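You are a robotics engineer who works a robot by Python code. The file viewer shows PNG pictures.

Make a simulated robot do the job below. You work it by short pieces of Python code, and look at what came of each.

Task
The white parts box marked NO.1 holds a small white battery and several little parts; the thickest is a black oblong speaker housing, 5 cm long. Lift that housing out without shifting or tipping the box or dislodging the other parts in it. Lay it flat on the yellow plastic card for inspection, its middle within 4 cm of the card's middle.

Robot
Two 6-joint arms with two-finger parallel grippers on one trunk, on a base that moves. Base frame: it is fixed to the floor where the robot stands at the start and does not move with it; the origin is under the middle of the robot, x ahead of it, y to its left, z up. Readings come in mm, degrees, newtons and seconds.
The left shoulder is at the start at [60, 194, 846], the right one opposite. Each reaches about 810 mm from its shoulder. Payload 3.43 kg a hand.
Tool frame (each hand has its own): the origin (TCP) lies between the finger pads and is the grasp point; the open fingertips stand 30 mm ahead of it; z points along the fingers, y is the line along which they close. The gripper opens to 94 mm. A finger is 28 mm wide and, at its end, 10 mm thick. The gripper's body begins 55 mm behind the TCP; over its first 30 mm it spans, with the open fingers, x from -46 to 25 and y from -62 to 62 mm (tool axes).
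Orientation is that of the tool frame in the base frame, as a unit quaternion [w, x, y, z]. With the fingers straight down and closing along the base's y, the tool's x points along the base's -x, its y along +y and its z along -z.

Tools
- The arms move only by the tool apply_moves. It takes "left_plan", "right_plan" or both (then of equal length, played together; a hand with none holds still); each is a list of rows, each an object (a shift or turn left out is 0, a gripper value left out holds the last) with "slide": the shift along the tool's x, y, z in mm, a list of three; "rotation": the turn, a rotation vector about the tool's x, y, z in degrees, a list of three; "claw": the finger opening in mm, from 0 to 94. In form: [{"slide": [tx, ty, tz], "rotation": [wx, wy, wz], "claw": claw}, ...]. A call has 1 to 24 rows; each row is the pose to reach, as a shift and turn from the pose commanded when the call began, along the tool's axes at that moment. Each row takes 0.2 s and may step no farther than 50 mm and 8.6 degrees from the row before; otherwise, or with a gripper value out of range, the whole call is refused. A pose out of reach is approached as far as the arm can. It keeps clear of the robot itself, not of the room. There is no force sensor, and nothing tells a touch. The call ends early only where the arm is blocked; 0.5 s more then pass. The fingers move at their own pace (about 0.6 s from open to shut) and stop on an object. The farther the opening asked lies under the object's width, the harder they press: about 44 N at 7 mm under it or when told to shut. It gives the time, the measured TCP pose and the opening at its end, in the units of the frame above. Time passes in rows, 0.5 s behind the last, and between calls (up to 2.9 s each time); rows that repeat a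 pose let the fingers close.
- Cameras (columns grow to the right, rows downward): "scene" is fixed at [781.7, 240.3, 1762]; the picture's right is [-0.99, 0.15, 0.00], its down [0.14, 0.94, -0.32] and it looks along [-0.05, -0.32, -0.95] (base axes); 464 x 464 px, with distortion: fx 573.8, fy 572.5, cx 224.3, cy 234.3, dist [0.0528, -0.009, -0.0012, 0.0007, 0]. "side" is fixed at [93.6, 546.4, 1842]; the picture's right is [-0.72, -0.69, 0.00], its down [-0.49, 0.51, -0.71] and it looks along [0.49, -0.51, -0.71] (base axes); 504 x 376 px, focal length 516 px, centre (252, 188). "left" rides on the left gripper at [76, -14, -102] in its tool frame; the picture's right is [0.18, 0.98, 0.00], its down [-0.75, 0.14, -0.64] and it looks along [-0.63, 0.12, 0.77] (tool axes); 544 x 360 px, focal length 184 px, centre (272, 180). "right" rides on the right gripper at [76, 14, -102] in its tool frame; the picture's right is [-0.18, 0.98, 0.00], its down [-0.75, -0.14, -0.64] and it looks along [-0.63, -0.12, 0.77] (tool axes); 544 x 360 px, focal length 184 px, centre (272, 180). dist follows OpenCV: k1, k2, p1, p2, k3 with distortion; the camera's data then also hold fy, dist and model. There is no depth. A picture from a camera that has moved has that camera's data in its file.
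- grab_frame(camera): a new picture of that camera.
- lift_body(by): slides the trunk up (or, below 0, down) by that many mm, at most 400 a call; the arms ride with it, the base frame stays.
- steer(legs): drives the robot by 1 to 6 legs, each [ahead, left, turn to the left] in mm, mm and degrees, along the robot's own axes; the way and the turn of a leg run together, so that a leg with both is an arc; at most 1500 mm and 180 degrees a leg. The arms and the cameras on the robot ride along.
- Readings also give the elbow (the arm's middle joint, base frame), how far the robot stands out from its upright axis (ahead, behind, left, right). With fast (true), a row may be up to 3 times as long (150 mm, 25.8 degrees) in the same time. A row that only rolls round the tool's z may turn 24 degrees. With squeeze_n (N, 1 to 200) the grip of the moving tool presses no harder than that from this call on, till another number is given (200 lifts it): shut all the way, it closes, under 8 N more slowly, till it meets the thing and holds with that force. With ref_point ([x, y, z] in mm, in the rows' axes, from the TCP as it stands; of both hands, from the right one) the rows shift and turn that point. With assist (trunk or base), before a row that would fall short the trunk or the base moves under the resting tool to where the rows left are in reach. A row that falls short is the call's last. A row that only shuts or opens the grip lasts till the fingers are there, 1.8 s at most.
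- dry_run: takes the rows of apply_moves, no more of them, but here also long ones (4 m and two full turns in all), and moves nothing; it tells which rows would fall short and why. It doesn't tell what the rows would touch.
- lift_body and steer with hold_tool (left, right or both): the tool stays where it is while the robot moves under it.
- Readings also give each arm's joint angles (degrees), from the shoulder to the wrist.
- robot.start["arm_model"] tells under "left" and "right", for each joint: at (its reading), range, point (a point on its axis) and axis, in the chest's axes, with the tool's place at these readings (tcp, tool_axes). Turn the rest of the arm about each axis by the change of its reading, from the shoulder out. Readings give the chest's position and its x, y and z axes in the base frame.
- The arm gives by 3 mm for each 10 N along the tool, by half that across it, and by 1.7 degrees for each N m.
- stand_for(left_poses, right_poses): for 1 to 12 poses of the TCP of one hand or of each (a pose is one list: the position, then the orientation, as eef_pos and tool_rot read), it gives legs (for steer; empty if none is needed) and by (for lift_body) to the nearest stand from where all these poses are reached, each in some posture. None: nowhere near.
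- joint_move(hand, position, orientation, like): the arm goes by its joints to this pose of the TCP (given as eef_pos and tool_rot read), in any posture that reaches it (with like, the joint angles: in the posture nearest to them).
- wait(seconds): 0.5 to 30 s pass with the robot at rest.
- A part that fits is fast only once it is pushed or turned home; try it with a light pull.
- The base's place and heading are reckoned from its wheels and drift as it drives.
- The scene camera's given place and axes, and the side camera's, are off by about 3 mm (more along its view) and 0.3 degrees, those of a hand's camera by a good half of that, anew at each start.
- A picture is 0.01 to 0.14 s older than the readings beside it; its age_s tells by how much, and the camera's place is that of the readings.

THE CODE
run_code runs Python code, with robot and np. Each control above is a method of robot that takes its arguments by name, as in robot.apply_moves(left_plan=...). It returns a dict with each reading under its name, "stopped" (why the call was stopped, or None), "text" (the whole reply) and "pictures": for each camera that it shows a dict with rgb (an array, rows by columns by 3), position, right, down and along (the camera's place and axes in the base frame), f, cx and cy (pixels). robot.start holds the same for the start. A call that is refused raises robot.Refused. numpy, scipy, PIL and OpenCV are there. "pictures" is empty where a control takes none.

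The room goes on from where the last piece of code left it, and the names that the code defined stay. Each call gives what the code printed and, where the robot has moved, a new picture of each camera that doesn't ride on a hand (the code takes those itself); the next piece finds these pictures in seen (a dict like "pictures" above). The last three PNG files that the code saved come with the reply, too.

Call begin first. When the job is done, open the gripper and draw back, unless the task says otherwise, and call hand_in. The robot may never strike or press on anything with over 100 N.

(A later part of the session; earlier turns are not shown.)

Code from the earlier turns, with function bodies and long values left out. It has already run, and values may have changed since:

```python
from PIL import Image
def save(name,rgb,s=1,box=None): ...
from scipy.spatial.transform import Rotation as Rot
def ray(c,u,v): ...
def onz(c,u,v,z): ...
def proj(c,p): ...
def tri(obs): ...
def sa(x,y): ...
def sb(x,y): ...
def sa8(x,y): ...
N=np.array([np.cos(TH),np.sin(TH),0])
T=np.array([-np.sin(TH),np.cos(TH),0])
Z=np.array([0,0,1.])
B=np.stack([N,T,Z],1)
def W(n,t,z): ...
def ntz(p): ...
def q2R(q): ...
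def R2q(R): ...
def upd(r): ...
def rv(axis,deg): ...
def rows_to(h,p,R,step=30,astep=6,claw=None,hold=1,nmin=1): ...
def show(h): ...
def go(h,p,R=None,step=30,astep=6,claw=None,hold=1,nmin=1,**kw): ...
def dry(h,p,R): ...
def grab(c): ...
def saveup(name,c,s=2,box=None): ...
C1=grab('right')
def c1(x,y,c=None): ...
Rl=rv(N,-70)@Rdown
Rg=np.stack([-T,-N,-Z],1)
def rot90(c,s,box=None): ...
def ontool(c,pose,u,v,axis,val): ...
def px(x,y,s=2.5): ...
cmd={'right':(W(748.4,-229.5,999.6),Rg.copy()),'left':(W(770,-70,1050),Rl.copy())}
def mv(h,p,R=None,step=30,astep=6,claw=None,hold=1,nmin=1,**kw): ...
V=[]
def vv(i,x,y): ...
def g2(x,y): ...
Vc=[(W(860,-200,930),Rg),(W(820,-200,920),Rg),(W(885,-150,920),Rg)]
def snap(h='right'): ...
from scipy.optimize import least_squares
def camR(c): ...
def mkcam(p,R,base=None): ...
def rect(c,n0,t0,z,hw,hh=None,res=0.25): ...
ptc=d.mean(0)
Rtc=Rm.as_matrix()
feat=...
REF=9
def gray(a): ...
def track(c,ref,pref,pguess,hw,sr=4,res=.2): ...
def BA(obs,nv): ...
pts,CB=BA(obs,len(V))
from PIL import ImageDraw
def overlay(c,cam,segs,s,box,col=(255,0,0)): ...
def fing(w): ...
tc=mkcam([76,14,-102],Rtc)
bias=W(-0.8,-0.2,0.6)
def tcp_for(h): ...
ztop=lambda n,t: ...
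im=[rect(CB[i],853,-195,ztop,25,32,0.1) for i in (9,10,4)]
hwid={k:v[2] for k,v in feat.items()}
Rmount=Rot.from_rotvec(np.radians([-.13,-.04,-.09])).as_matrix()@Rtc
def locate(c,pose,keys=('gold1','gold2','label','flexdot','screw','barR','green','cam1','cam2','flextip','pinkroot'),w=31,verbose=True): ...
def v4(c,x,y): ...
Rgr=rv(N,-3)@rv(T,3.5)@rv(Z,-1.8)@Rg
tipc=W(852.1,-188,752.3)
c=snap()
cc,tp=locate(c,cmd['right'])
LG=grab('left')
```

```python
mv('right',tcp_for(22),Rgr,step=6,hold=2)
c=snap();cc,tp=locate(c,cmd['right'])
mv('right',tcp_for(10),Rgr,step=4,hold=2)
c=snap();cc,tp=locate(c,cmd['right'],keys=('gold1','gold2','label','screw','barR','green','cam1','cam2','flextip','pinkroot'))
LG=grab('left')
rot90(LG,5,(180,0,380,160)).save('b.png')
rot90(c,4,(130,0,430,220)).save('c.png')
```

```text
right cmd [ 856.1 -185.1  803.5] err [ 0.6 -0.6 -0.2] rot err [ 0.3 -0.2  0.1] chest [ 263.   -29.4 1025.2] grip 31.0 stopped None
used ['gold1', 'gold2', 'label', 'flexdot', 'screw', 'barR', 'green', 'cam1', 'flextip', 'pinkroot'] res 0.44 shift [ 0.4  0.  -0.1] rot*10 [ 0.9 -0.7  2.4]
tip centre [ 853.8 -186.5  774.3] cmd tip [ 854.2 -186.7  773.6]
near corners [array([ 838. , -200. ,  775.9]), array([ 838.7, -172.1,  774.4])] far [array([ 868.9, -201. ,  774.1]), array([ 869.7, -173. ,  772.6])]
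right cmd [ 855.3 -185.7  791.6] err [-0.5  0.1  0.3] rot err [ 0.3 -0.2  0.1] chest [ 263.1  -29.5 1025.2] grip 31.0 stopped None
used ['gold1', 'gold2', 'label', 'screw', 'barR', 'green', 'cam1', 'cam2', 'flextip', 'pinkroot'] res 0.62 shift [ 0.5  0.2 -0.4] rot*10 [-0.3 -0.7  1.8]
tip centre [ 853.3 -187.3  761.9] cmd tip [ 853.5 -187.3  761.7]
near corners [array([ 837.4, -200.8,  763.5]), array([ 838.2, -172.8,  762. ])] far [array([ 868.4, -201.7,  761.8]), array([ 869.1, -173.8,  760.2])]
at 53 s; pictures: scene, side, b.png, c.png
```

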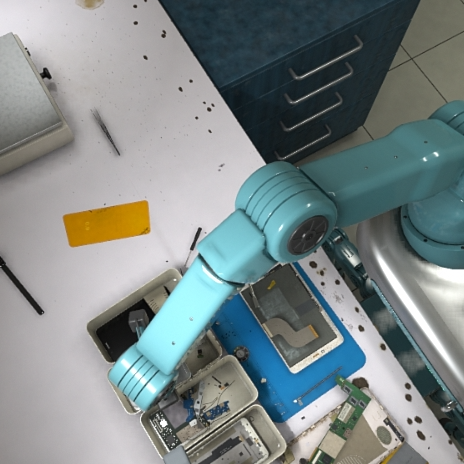

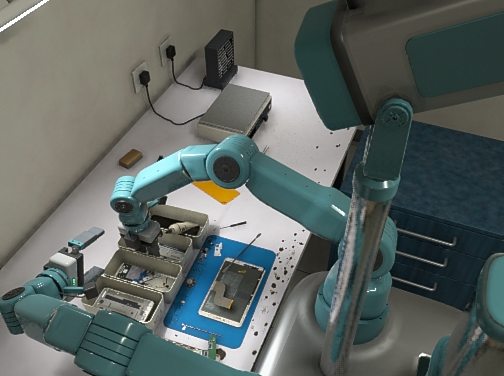

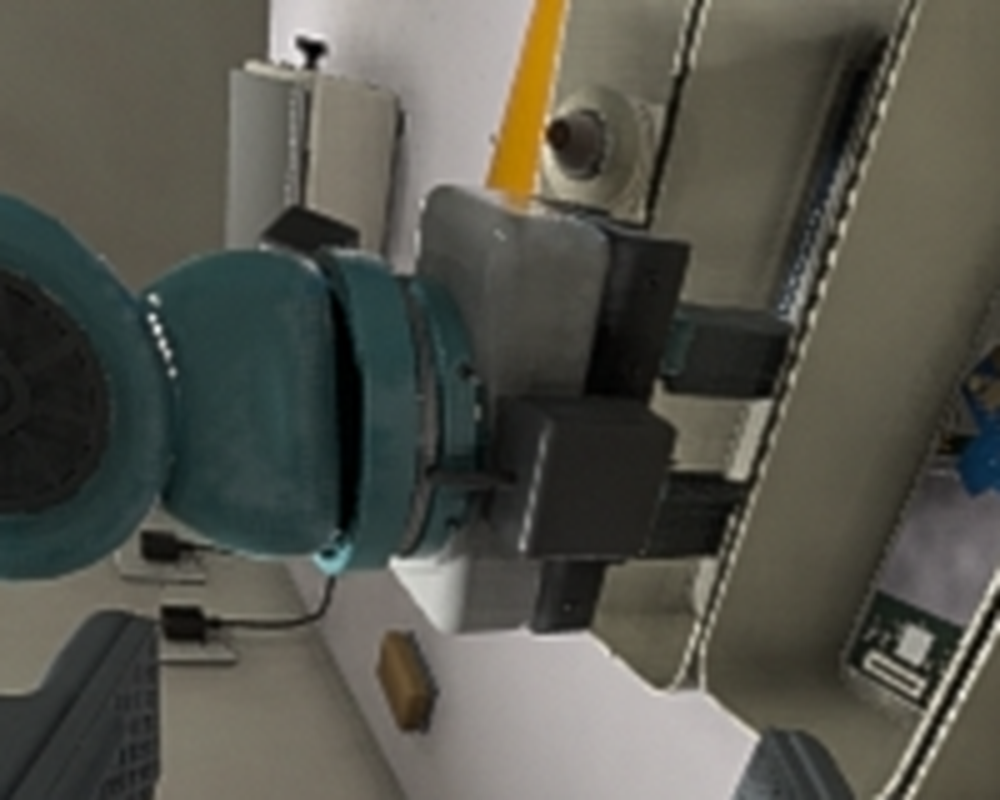

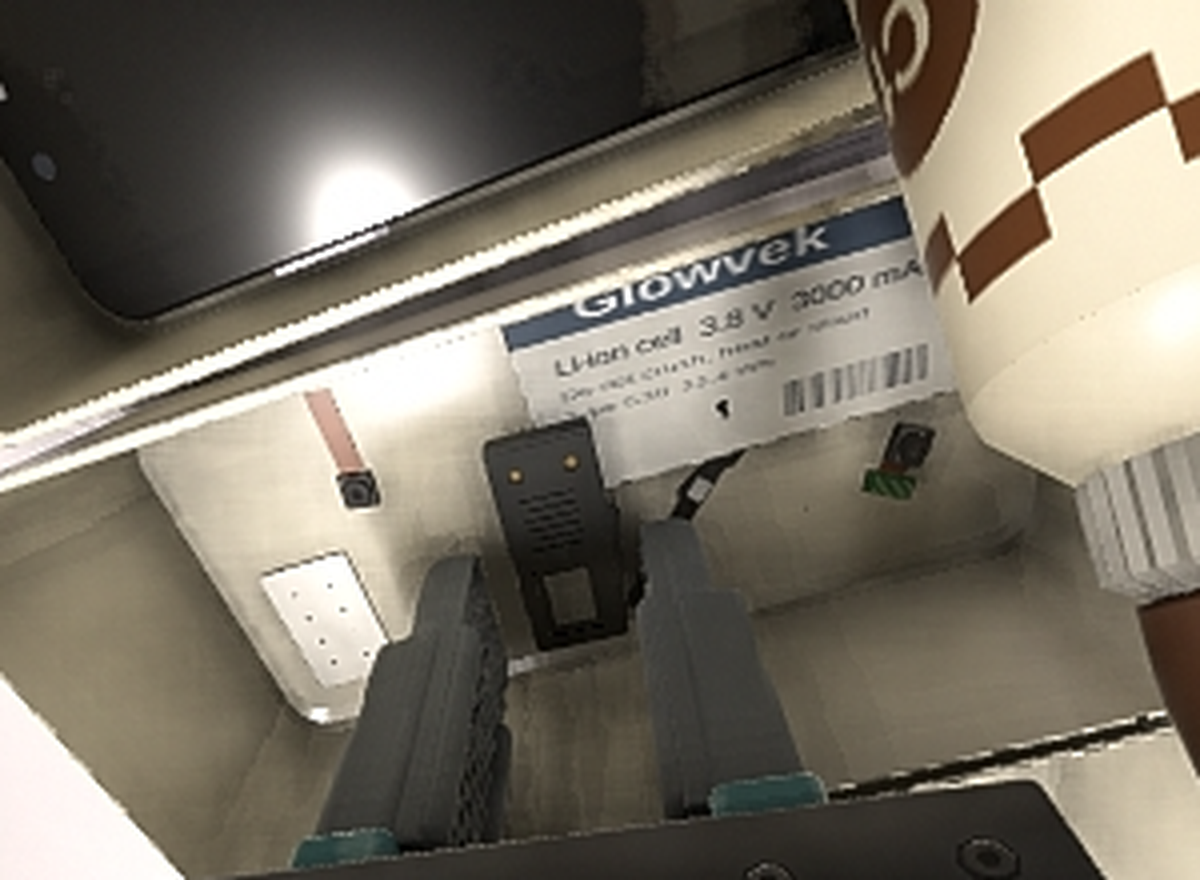

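```python
keys=('gold1','gold2','label','flexdot','screw','barR','green','cam1','cam2','flextip','pinkroot','hA','hB')
obs2=[]
for i in range(len(V)):
    c0=CB[i] if i<len(CB) else locate(V[i],Vc[i],verbose=False)[0]
    for k in keys:
        uv,s=track(c0,CB[REF],pts[k],pts[k],hwid[k],sr=2)
        if s>0.85 and k not in('hA','hB'): obs2.append((i,k,uv))
pts2,CB2=BA(obs2,len(V))
bias=W(-0.3,-0.1,0.4)
tipc=W(851.9,-188,752.5)
mv('right',tcp_for(3),Rgr,step=2,hold=2)
c=snap();cc,tp=locate(c,cmd['right'],keys=('gold1','gold2','label','screw','barR','green','cam1','cam2','pinkroot'))
rot90(c,8,(200,80,360,200)).save('c.png')
```

```text
gold1 [ 857.4 -213.6  759.7] [0.7 0.6 0.8] 17
gold2 [ 846.7 -213.6  759.9] [0.7 0.6 0.8] 17
label [ 852.8 -184.3  756. ] [0.8 0.6 0.8] 16
flexdot [ 822.7 -199.5  750.8] [0.8 0.6 0.8] 16
screw [ 817.3 -215.1  755.4] [0.8 0.6 0.8] 16
barR [ 803.9 -213.9  754.8] [0.8 0.6 0.8] 13
green [ 784.3 -191.2  750.9] [0.8 0.7 0.9] 14
cam1 [ 780.7 -198.7  751.9] [0.8 0.7 0.9] 12
cam2 [ 889.3 -214.9  751.3] [0.8 0.6 1. ] 8
flextip [ 816.9 -204.1  752.1] [0.8 0.6 0.8] 16
pinkroot [ 889.5 -220.6  749.8] [0.7 0.6 0.9] 16
med res px 0.04519491369275386 mount [-2.5  0.4 -1.3]
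[[-0.2  0.1  0.   0.2  0.6  0.1]
 [-0.1  0.1 -0.1  0.1  0.2  0.3]
 [ 0.2 -0.2  0.6 -0.4 -0.6 -0.5]
 [ 0.  -0.2 -0.4 -0.5  0.2 -0.2]
 [ 0.1  0.1 -0.1  0.3 -0.1 -0.5]
 [-0.1  0.3  0.1  0.7  0.2 -0.7]
 [-0.5 -0.1  0.1 -0.2  2.  -0.6]
 [ 0.2  0.   0.3 -0.   0.2 -0.5]
 [-0.2 -0.1 -0.  -0.2  0.1 -0.6]
 [ 0.2  0.3 -0.2  0.5 -0.7 -0.5]
 [-0.1 -0.3  0.1 -0.7  0.4  0.4]
 [ 0.1 -0.3 -0.2 -0.8 -0.2  0. ]
 [ 0.1 -0.4 -0.  -0.9 -0.4 -0.3]
 [-0.   0.2  0.2  0.6 -0.1  1.4]
 [-0.   0.2  0.2  0.7  0.1  1.5]
 [ 0.1  0.  -0.1  0.3 -0.3  1.3]
 [-0.   0.1 -0.5 -0.  -0.2  1.1]]
right cmd [ 854.2 -186.2  785. ] err [-0.1 -1.1  1.8] rot err [ 0.3 -0.2  0.1] chest [ 263.1  -29.6 1025.2] grip 31.0 stopped None
used ['gold1', 'gold2', 'label', 'screw', 'green', 'cam1', 'pinkroot'] res 0.55 shift [ 1.2 -0.3 -0.1] rot*10 [ 0.1 -0.1  2.8]
tip centre [ 852.6 -188.1  755.7] cmd tip [ 852.4 -187.7  755.1]
near corners [array([ 836.8, -201.6,  757.3]), array([ 837.5, -173.7,  755.8])] far [array([ 867.7, -202.6,  755.5]), array([ 868.4, -174.6,  754. ])]
at 54 s; pictures: scene, side, c.png
```

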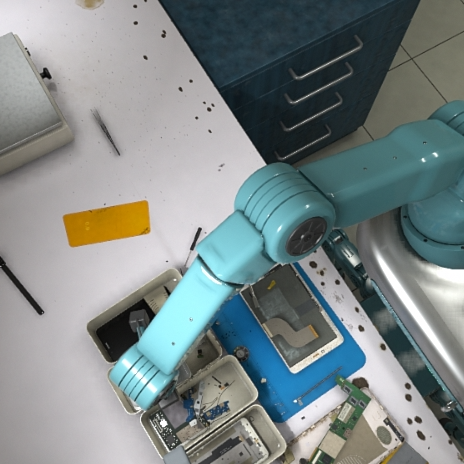

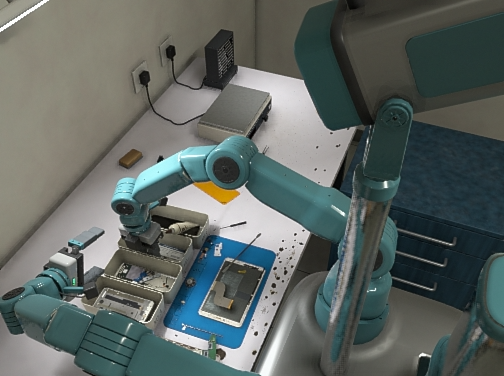

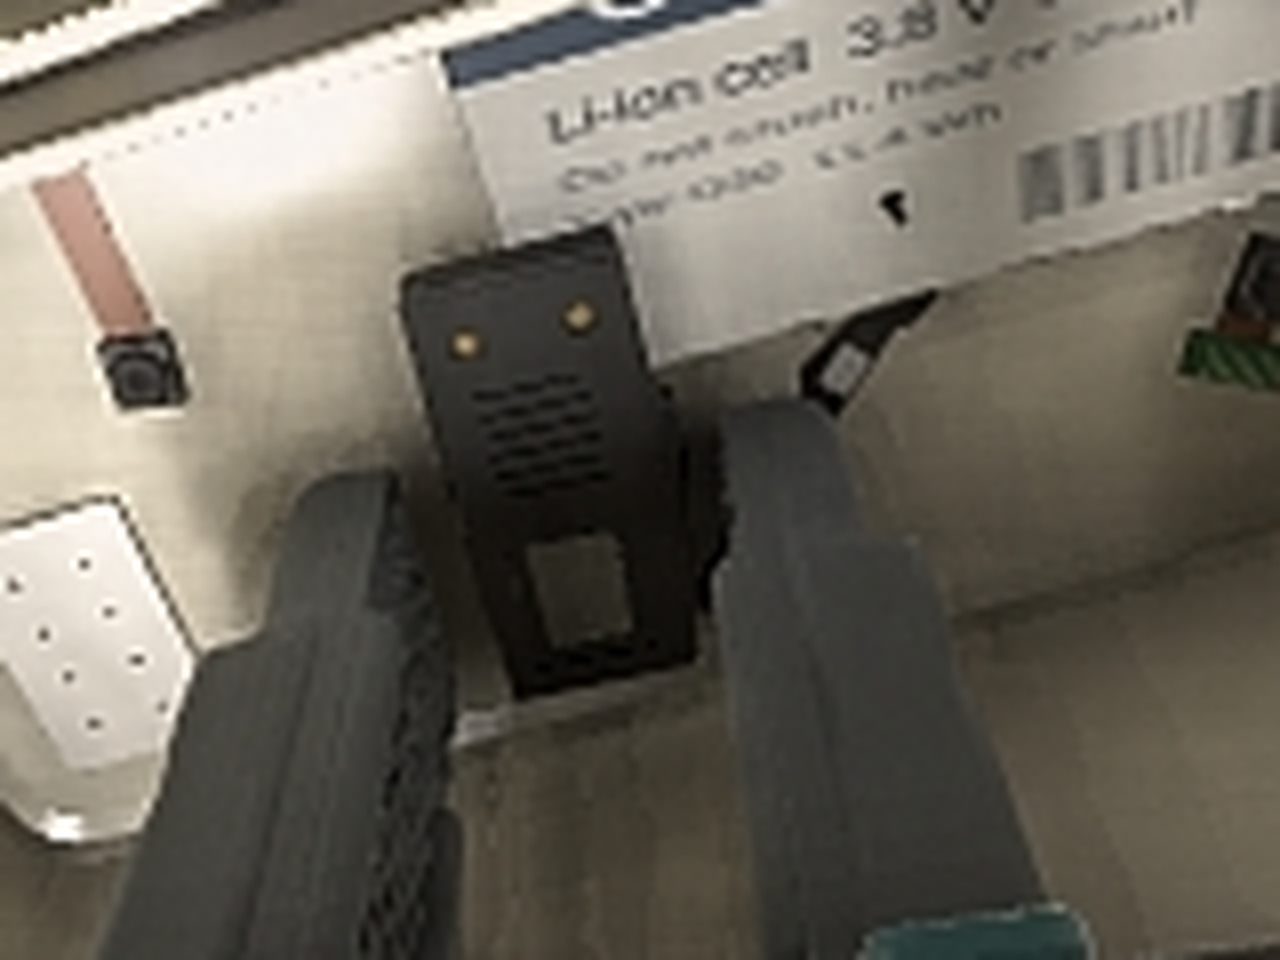

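```python
tipc=W(851.6,-187.8,752.5)
mv('right',tcp_for(0),Rgr,step=1,hold=2)
c=snap();cc,tp=locate(c,cmd['right'],keys=('gold1','gold2','label','screw','barR','green','cam1','cam2','pinkroot'))
Cpre=c;CCpre=cc;TPpre=tp
rot90(c,8,(200,80,360,200)).save('c.png')
LG=grab('left')
rot90(LG,5,(180,0,380,160)).save('b.png')
```

```text
right cmd [ 853.7 -186.1  782. ] err [-0.3 -0.1  1.5] rot err [ 0.3 -0.4  0.1] chest [ 262.9  -29.5 1025.2] grip 30.8 stopped None
used ['gold1', 'gold2', 'label', 'screw', 'green', 'cam1', 'pinkroot'] res 0.37 shift [ 0.7 -0.2  0.7] rot*10 [ 1.6 -0.7  3.4]
tip centre [ 851.7 -187.6  753.6] cmd tip [ 851.9 -187.7  752.1]
near corners [array([ 835.8, -201.1,  755.2]), array([ 836.6, -173.2,  753.8])] far [array([ 866.8, -202. ,  753.4]), array([ 867.5, -174.1,  752. ])]
at 56 s; pictures: scene, side, c.png, b.png
```

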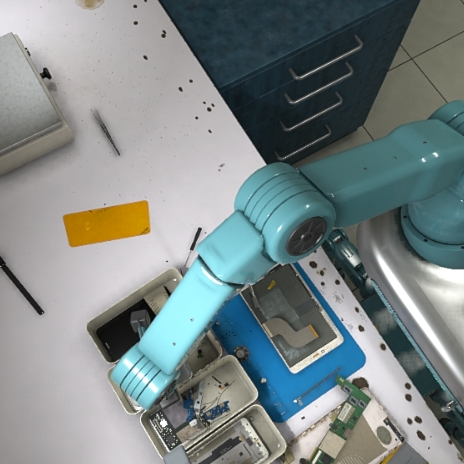

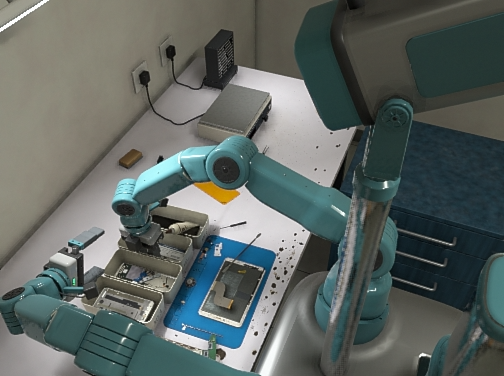

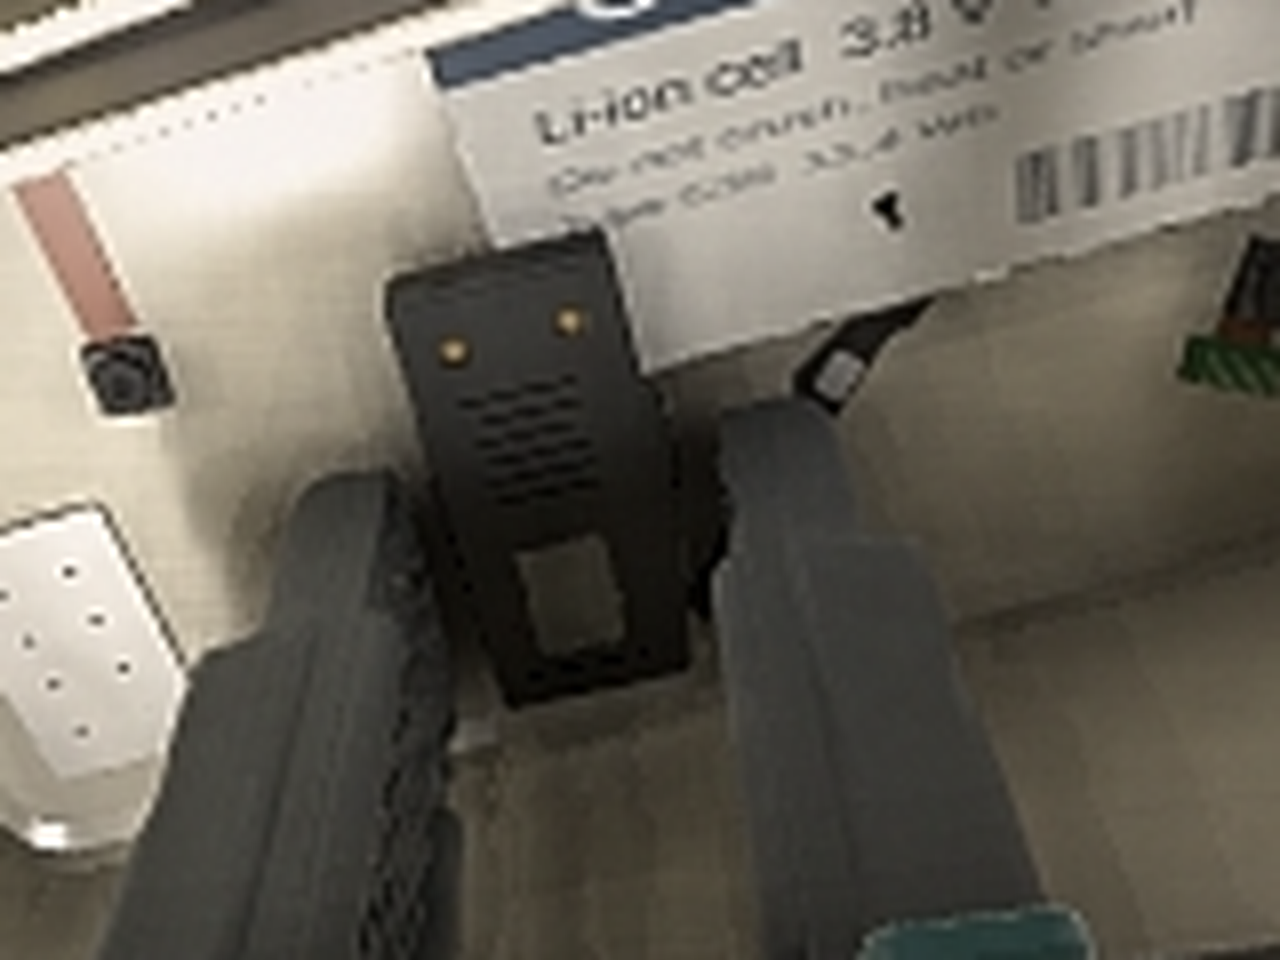

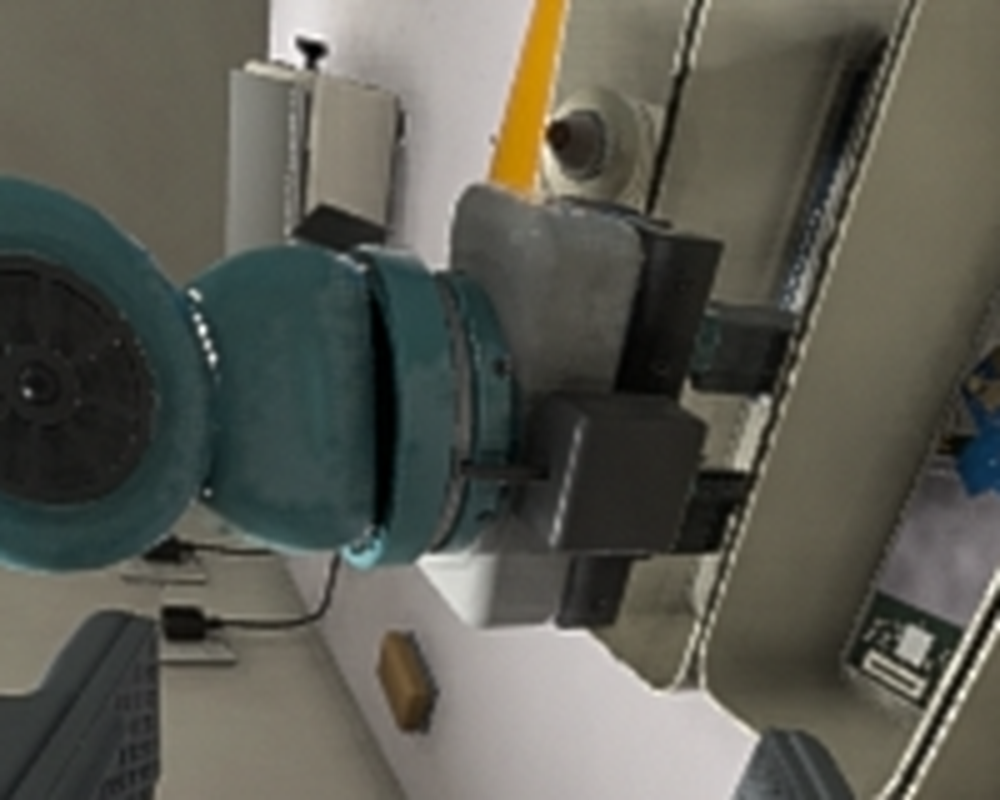

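```python
K=('gold1','gold2','label','screw','barR','green','cam1','cam2','pinkroot')
tipc=W(852.0,-187.8,752.5)
for h in (0.8,1.6):
    mv('right',tcp_for(h),Rgr,step=1,hold=2)
    c=grab('right');cc,tp=locate(c,cmd['right'],keys=K)
rot90(c,8,(200,80,360,200)).save('c.png')
```

```text
right cmd [ 854.2 -186.1  782.8] err [-0.8 -0.1  0.7] rot err [ 0.4 -0.4  0.1] chest [ 262.9  -29.5 1025.2] grip 31.2 stopped None
used ['gold1', 'gold2', 'label', 'screw', 'green', 'cam1', 'pinkroot'] res 0.45 shift [ 0.2 -0.3 -0.1] rot*10 [ 1.6 -0.8  2.9]
tip centre [ 851.7 -187.6  753.6] cmd tip [ 852.3 -187.7  752.9]
near corners [array([ 835.8, -201.1,  755.2]), array([ 836.6, -173.2,  753.8])] far [array([ 866.8, -202.1,  753.4]), array([ 867.5, -174.1,  752. ])]
right cmd [ 854.2 -186.   783.6] err [-0.8 -0.2  0.2] rot err [ 0.3 -0.3  0. ] chest [ 263.   -29.4 1025.2] grip 31.2 stopped None
used ['gold1', 'gold2', 'label', 'screw', 'green', 'cam1', 'pinkroot'] res 0.47 shift [ 0.4 -0.1 -0.7] rot*10 [0.6 0.3 2.7]
tip centre [ 851.7 -187.6  753.7] cmd tip [ 852.4 -187.6  753.7]
near corners [array([ 835.8, -201.1,  755.4]), array([ 836.6, -173.2,  753.9])] far [array([ 866.8, -202. ,  753.5]), array([ 867.5, -174.1,  752.1])]
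at 58 s; pictures: scene, side, c.png
```

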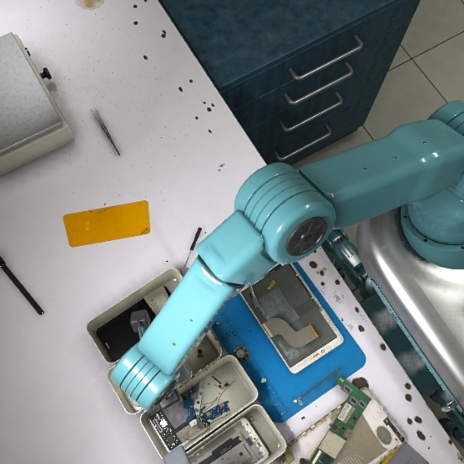

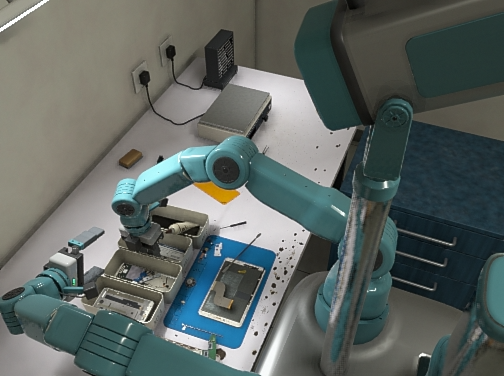

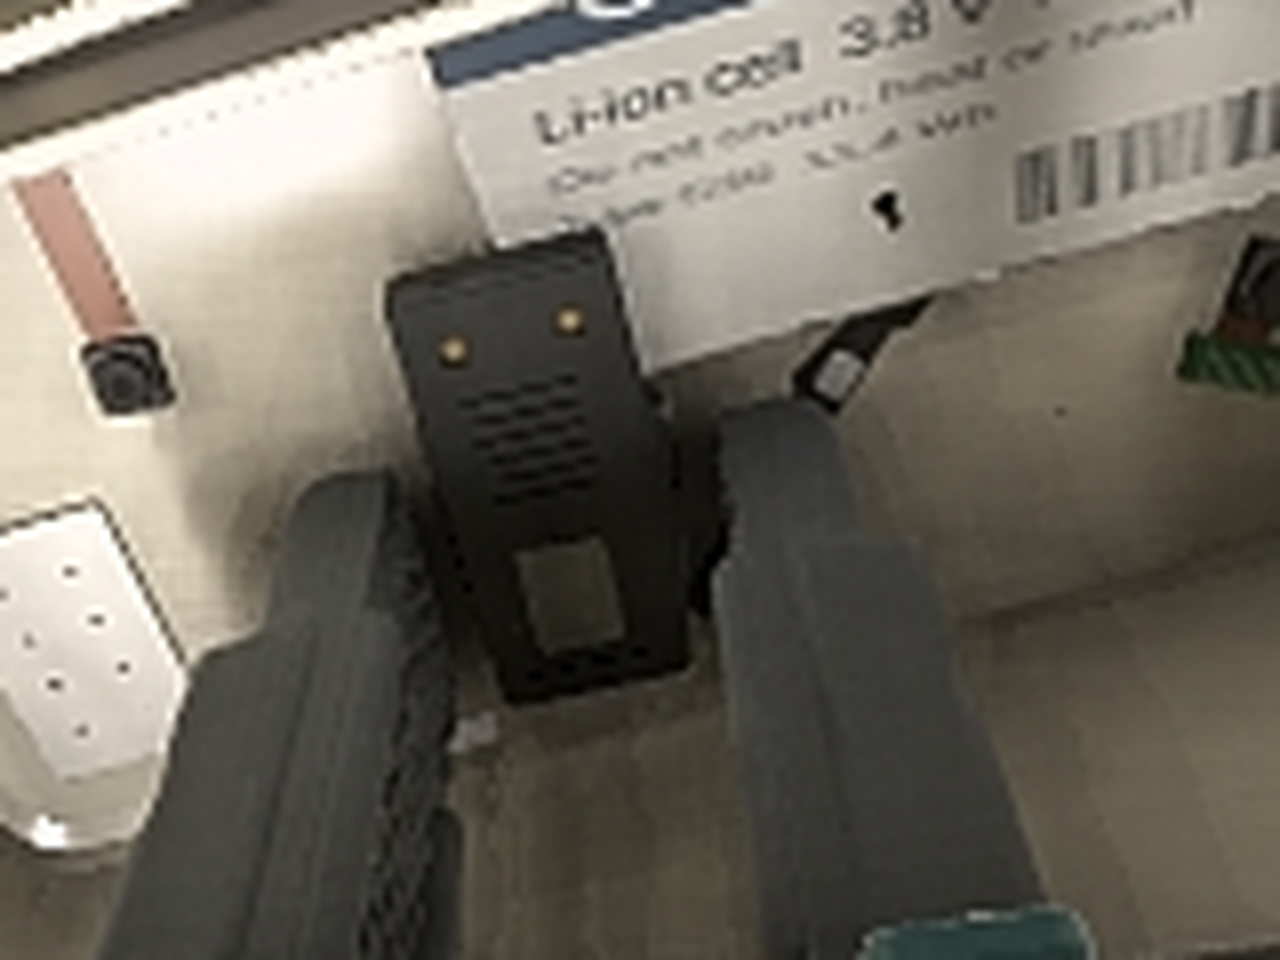

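```python
mv('right',tcp_for(2.2),Rgr,step=1,hold=3)
c=grab('right');cc,tp=locate(c,cmd['right'],keys=K)
Cpre=c;CCpre=cc;TPpre=tp
```

```text
right cmd [ 854.3 -186.   784.2] err [0.2 0.2 0.1] rot err [ 0.4 -0.1  0. ] chest [ 263.1  -29.5 1025.2] grip 31.2 stopped None
used ['gold1', 'gold2', 'label', 'screw', 'green', 'cam1', 'pinkroot'] res 0.3 shift [ 0.5  0.5 -0.3] rot*10 [ 2.1 -1.3  2.9]
tip centre [ 852.1 -186.7  754.9] cmd tip [ 852.4 -187.6  754.3]
near corners [array([ 836.3, -200.2,  756.5]), array([ 837. , -172.2,  755.1])] far [array([ 867.2, -201.1,  754.7]), array([ 868. , -173.1,  753.3])]
at 59 s; pictures: scene, side
```

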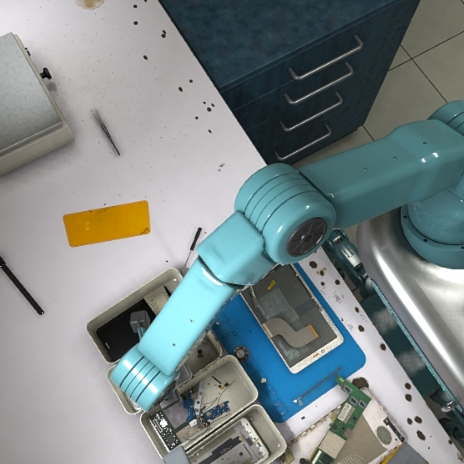

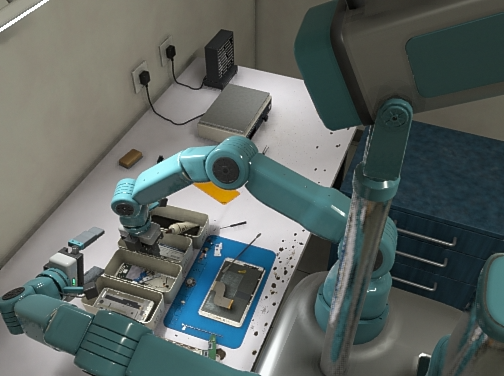

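```python
Rgr=rv(N,-2)@rv(T,2.3)@rv(Z,-2.0)@Rg
bias=W(0,0,0)
tipc=W(852.2,-188.3,752.9)
mv('right',tcp_for(1.6),Rgr,step=1,hold=2,nmin=3)
c=grab('right');cc,tp=locate(c,cmd['right'],keys=K)
mv('right',tcp_for(0),Rgr,step=1,hold=3)
c=grab('right');cc,tp=locate(c,cmd['right'],keys=K)
Cpre=c;CCpre=cc;TPpre=tp
rot90(c,8,(200,80,360,200)).save('c.png')
LG=grab('left')
rot90(LG,5,(180,0,380,160)).save('b.png')
```

```text
right cmd [ 853.5 -187.2  784.5] err [ 0.3 -1.5  0.5] rot err [ 0.  -0.2  0. ] chest [ 263.2  -29.6 1025.2] grip 31.2 stopped None
used ['gold1', 'gold2', 'label', 'screw', 'barR', 'green', 'cam1', 'pinkroot'] res 0.5 shift [ 0.7  0.1 -0.2] rot*10 [-0.  -0.4  1.3]
tip centre [ 852.2 -188.2  754.9] cmd tip [ 852.3 -188.2  754.5]
near corners [array([ 836.2, -201.7,  756. ]), array([ 837.2, -173.7,  755. ])] far [array([ 867.2, -202.7,  754.8]), array([ 868.1, -174.8,  753.8])]
right cmd [ 853.4 -187.3  782.9] err [ 0.5 -0.2  1. ] rot err [ 0.  -0.2  0. ] chest [ 263.1  -29.5 1025.2] grip 31.2 stopped None
used ['gold1', 'gold2', 'label', 'screw', 'barR', 'green', 'cam1', 'pinkroot'] res 0.42 shift [ 0.6  0.1 -0.1] rot*10 [ 0.6 -0.4  1.3]
tip centre [ 852.  -188.2  753.5] cmd tip [ 852.2 -188.3  752.9]
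near corners [array([ 836.1, -201.6,  754.6]), array([ 837. , -173.7,  753.6])] far [array([ 867.1, -202.7,  753.4]), array([ 868. , -174.7,  752.4])]
at 62 s; pictures: scene, side, c.png, b.png
```

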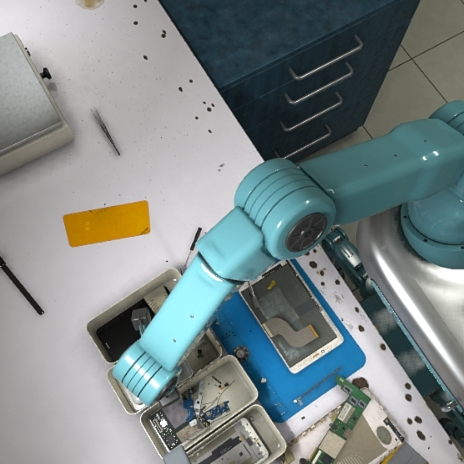

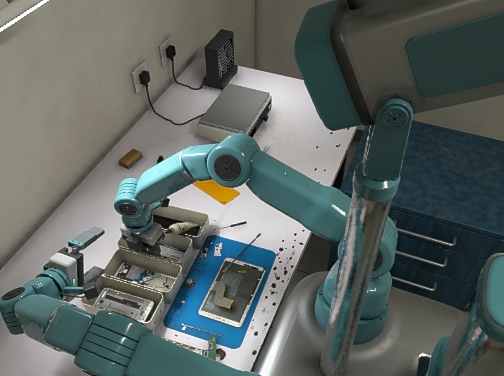

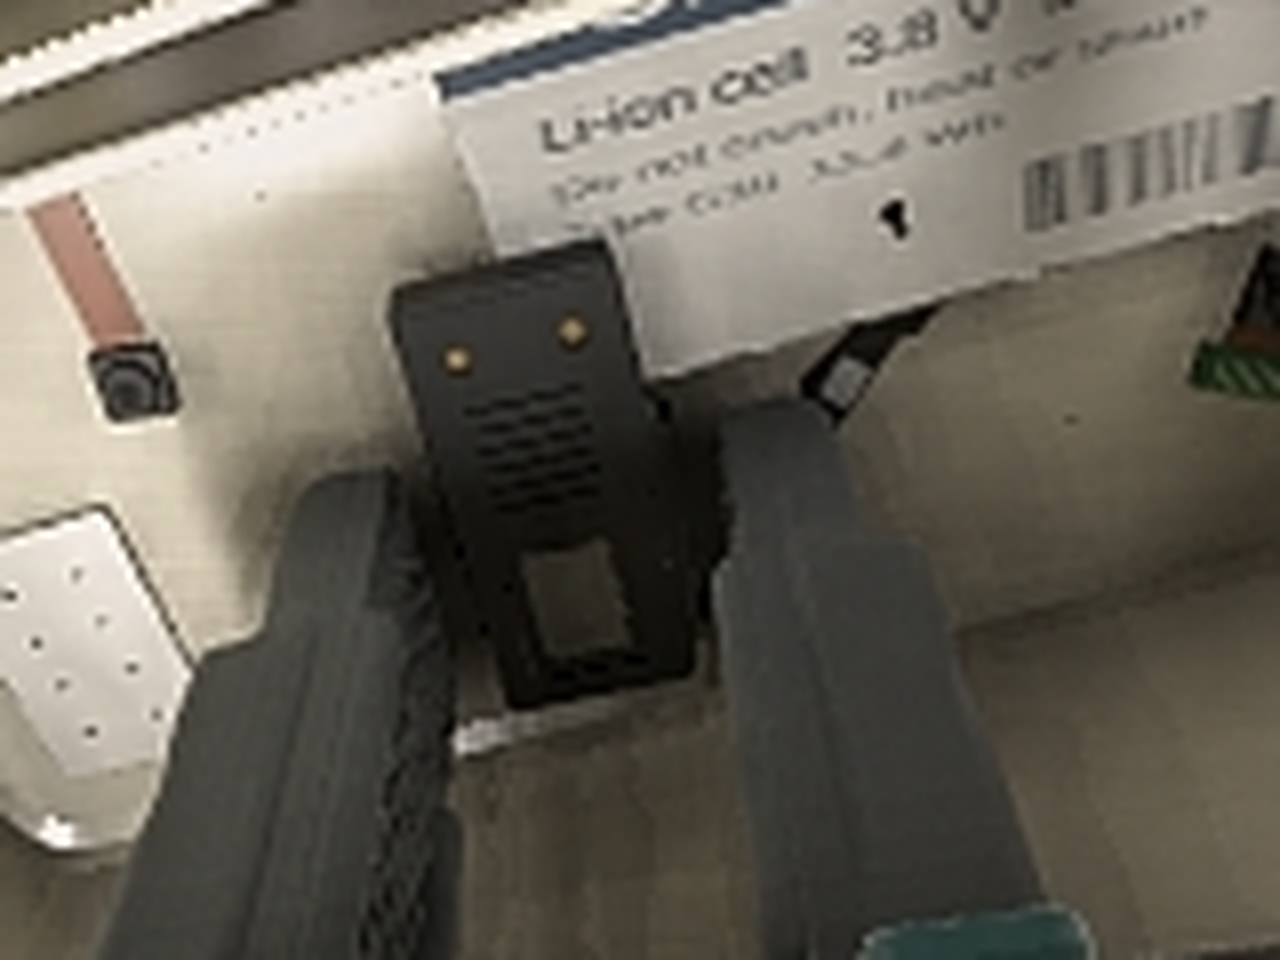

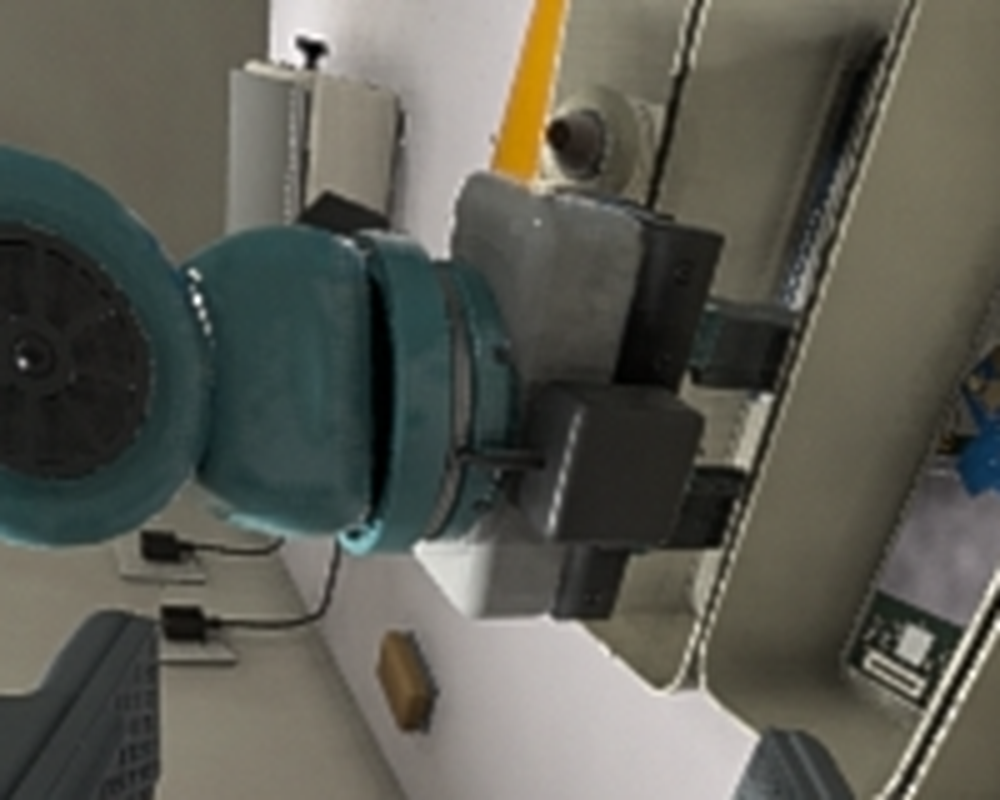

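```python
r=upd(robot.apply_moves(right_plan=[{'claw':0}]*4,squeeze_n=7))
print(r['right_grip_width'],r['stopped'])
r=upd(robot.wait(seconds=1));print(r['right_grip_width'])
c=grab('right');cc,tp=locate(c,cmd['right'],keys=('screw','barR','green','cam1','cam2','pinkroot'),w=r['right_grip_width'])
Cg=c
rot90(c,8,(200,80,360,200)).save('c.png')
```

```text
22.9 None
22.9
used ['screw', 'barR', 'green', 'cam1', 'pinkroot'] res 0.16 shift [0.6 0.3 0.2] rot*10 [ 0.3 -1.2  2.8]
tip centre [ 852.  -188.   753.8] cmd tip [ 852.2 -188.3  752.9]
near corners [array([ 840.1, -201.6,  754.7]), array([ 841. , -173.7,  753.7])] far [array([ 863. , -202.3,  753.8]), array([ 863.8, -174.4,  752.8])]
at 65 s; pictures: scene, side, c.png
```

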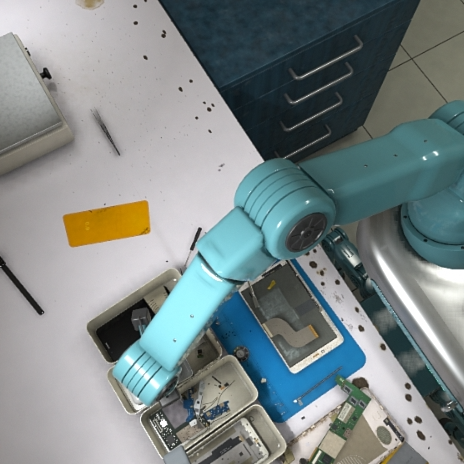

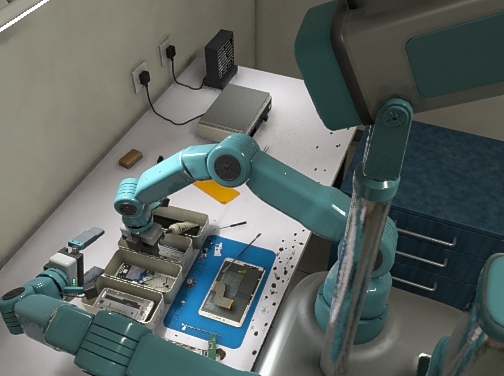

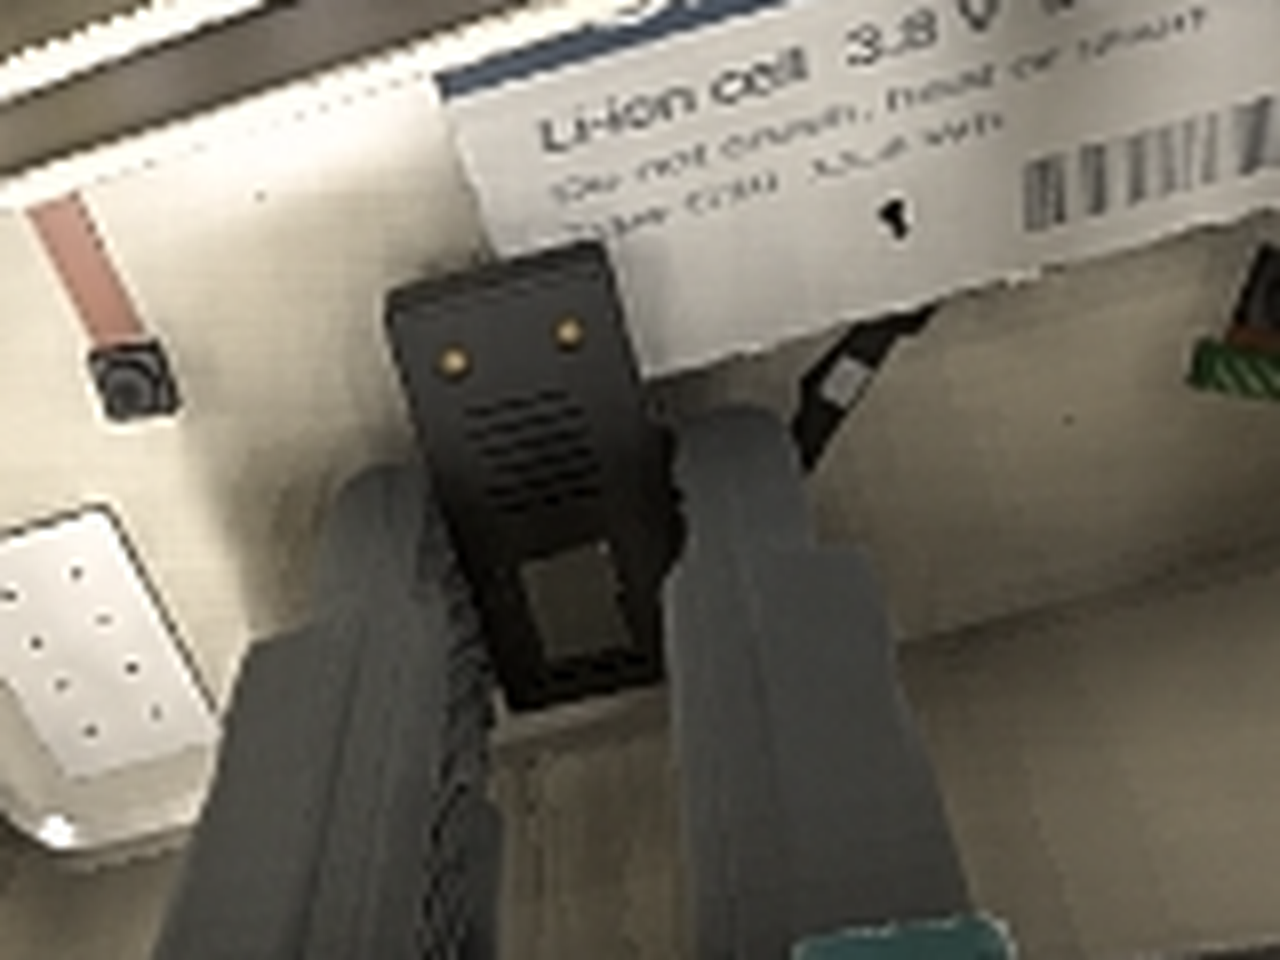

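```python
p0=cmd['right'][0].copy()
mv('right',p0+W(0.4,0,10),step=2,hold=2)
c=grab('right');cc,tp=locate(c,cmd['right'],keys=('screw','barR','green','cam1','cam2','pinkroot','flexdot','flextip'),w=22.9)
rot90(c,8,(200,80,360,200)).save('c.png')
```

```text
right cmd [ 853.8 -187.3  792.9] err [-0.7 -1.5  0.6] rot err [ 0.  -0.2  0. ] chest [ 263.1  -29.5 1025.2] grip 22.9 stopped None
used ['screw', 'barR', 'green', 'cam1', 'pinkroot', 'flexdot', 'flextip'] res 0.71 shift [ 0.1  0.2 -0.2] rot*10 [-0.1 -1.   3.2]
tip centre [ 851.8 -188.2  763.3] cmd tip [ 852.6 -188.3  762.9]
near corners [array([ 840. , -201.8,  764.2]), array([ 840.8, -173.8,  763.2])] far [array([ 862.9, -202.5,  763.3]), array([ 863.7, -174.5,  762.3])]
at 67 s; pictures: scene, side, c.png
```

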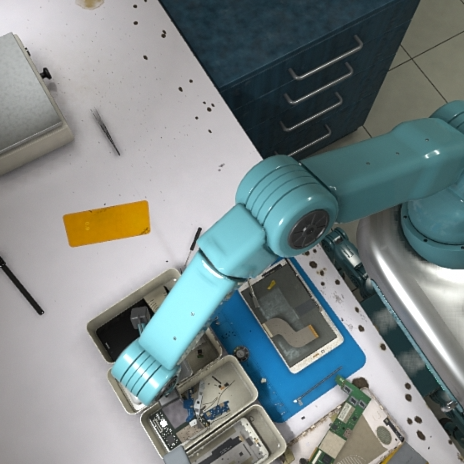

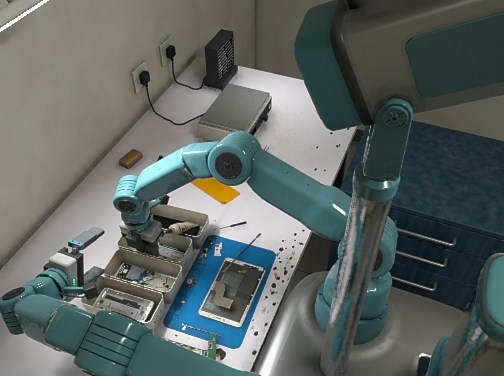

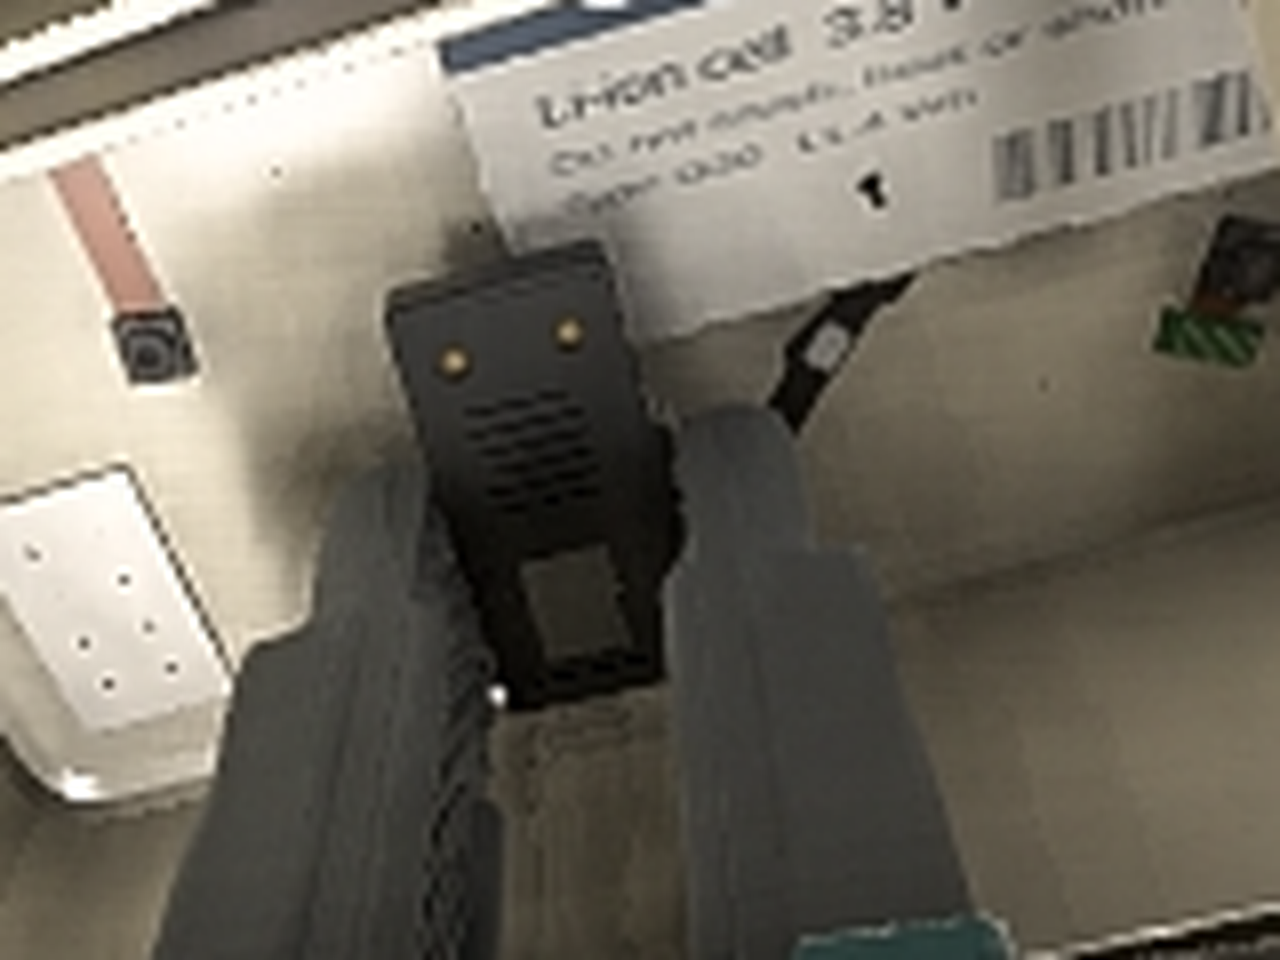

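```python
mv('right',p0+W(6,-4,35),step=5,hold=0)
mv('right',p0+W(12,-5,90),step=8,hold=0)
mv('right',p0+W(12,-5,145),step=10,hold=2)
c=grab('right');Ch=c
rot90(c,4,(130,0,430,220)).save('c.png')
LG=grab('left');LGpose=cmd['right']
rot90(LG,5,(150,0,380,160)).save('b.png')
```

```text
right cmd [ 859.4 -191.3  817.9] err [-0.3 -0.7 -0.2] rot err [ 0.  -0.2  0. ] chest [ 263.   -29.4 1025.2] grip 22.9 stopped None
right cmd [ 865.4 -192.3  872.9] err [-1.1 -0.5 -0.7] rot err [ 0.  -0.2  0. ] chest [ 263.1  -29.4 1025.2] grip 22.9 stopped None
right cmd [ 865.4 -192.3  927.9] err [ 0.8 -0.3  0.8] rot err [ 0.  -0.2  0. ] chest [ 263.2  -29.5 1025.2] grip 22.9 stopped None
at 72 s; pictures: scene, side, c.png, b.png
```

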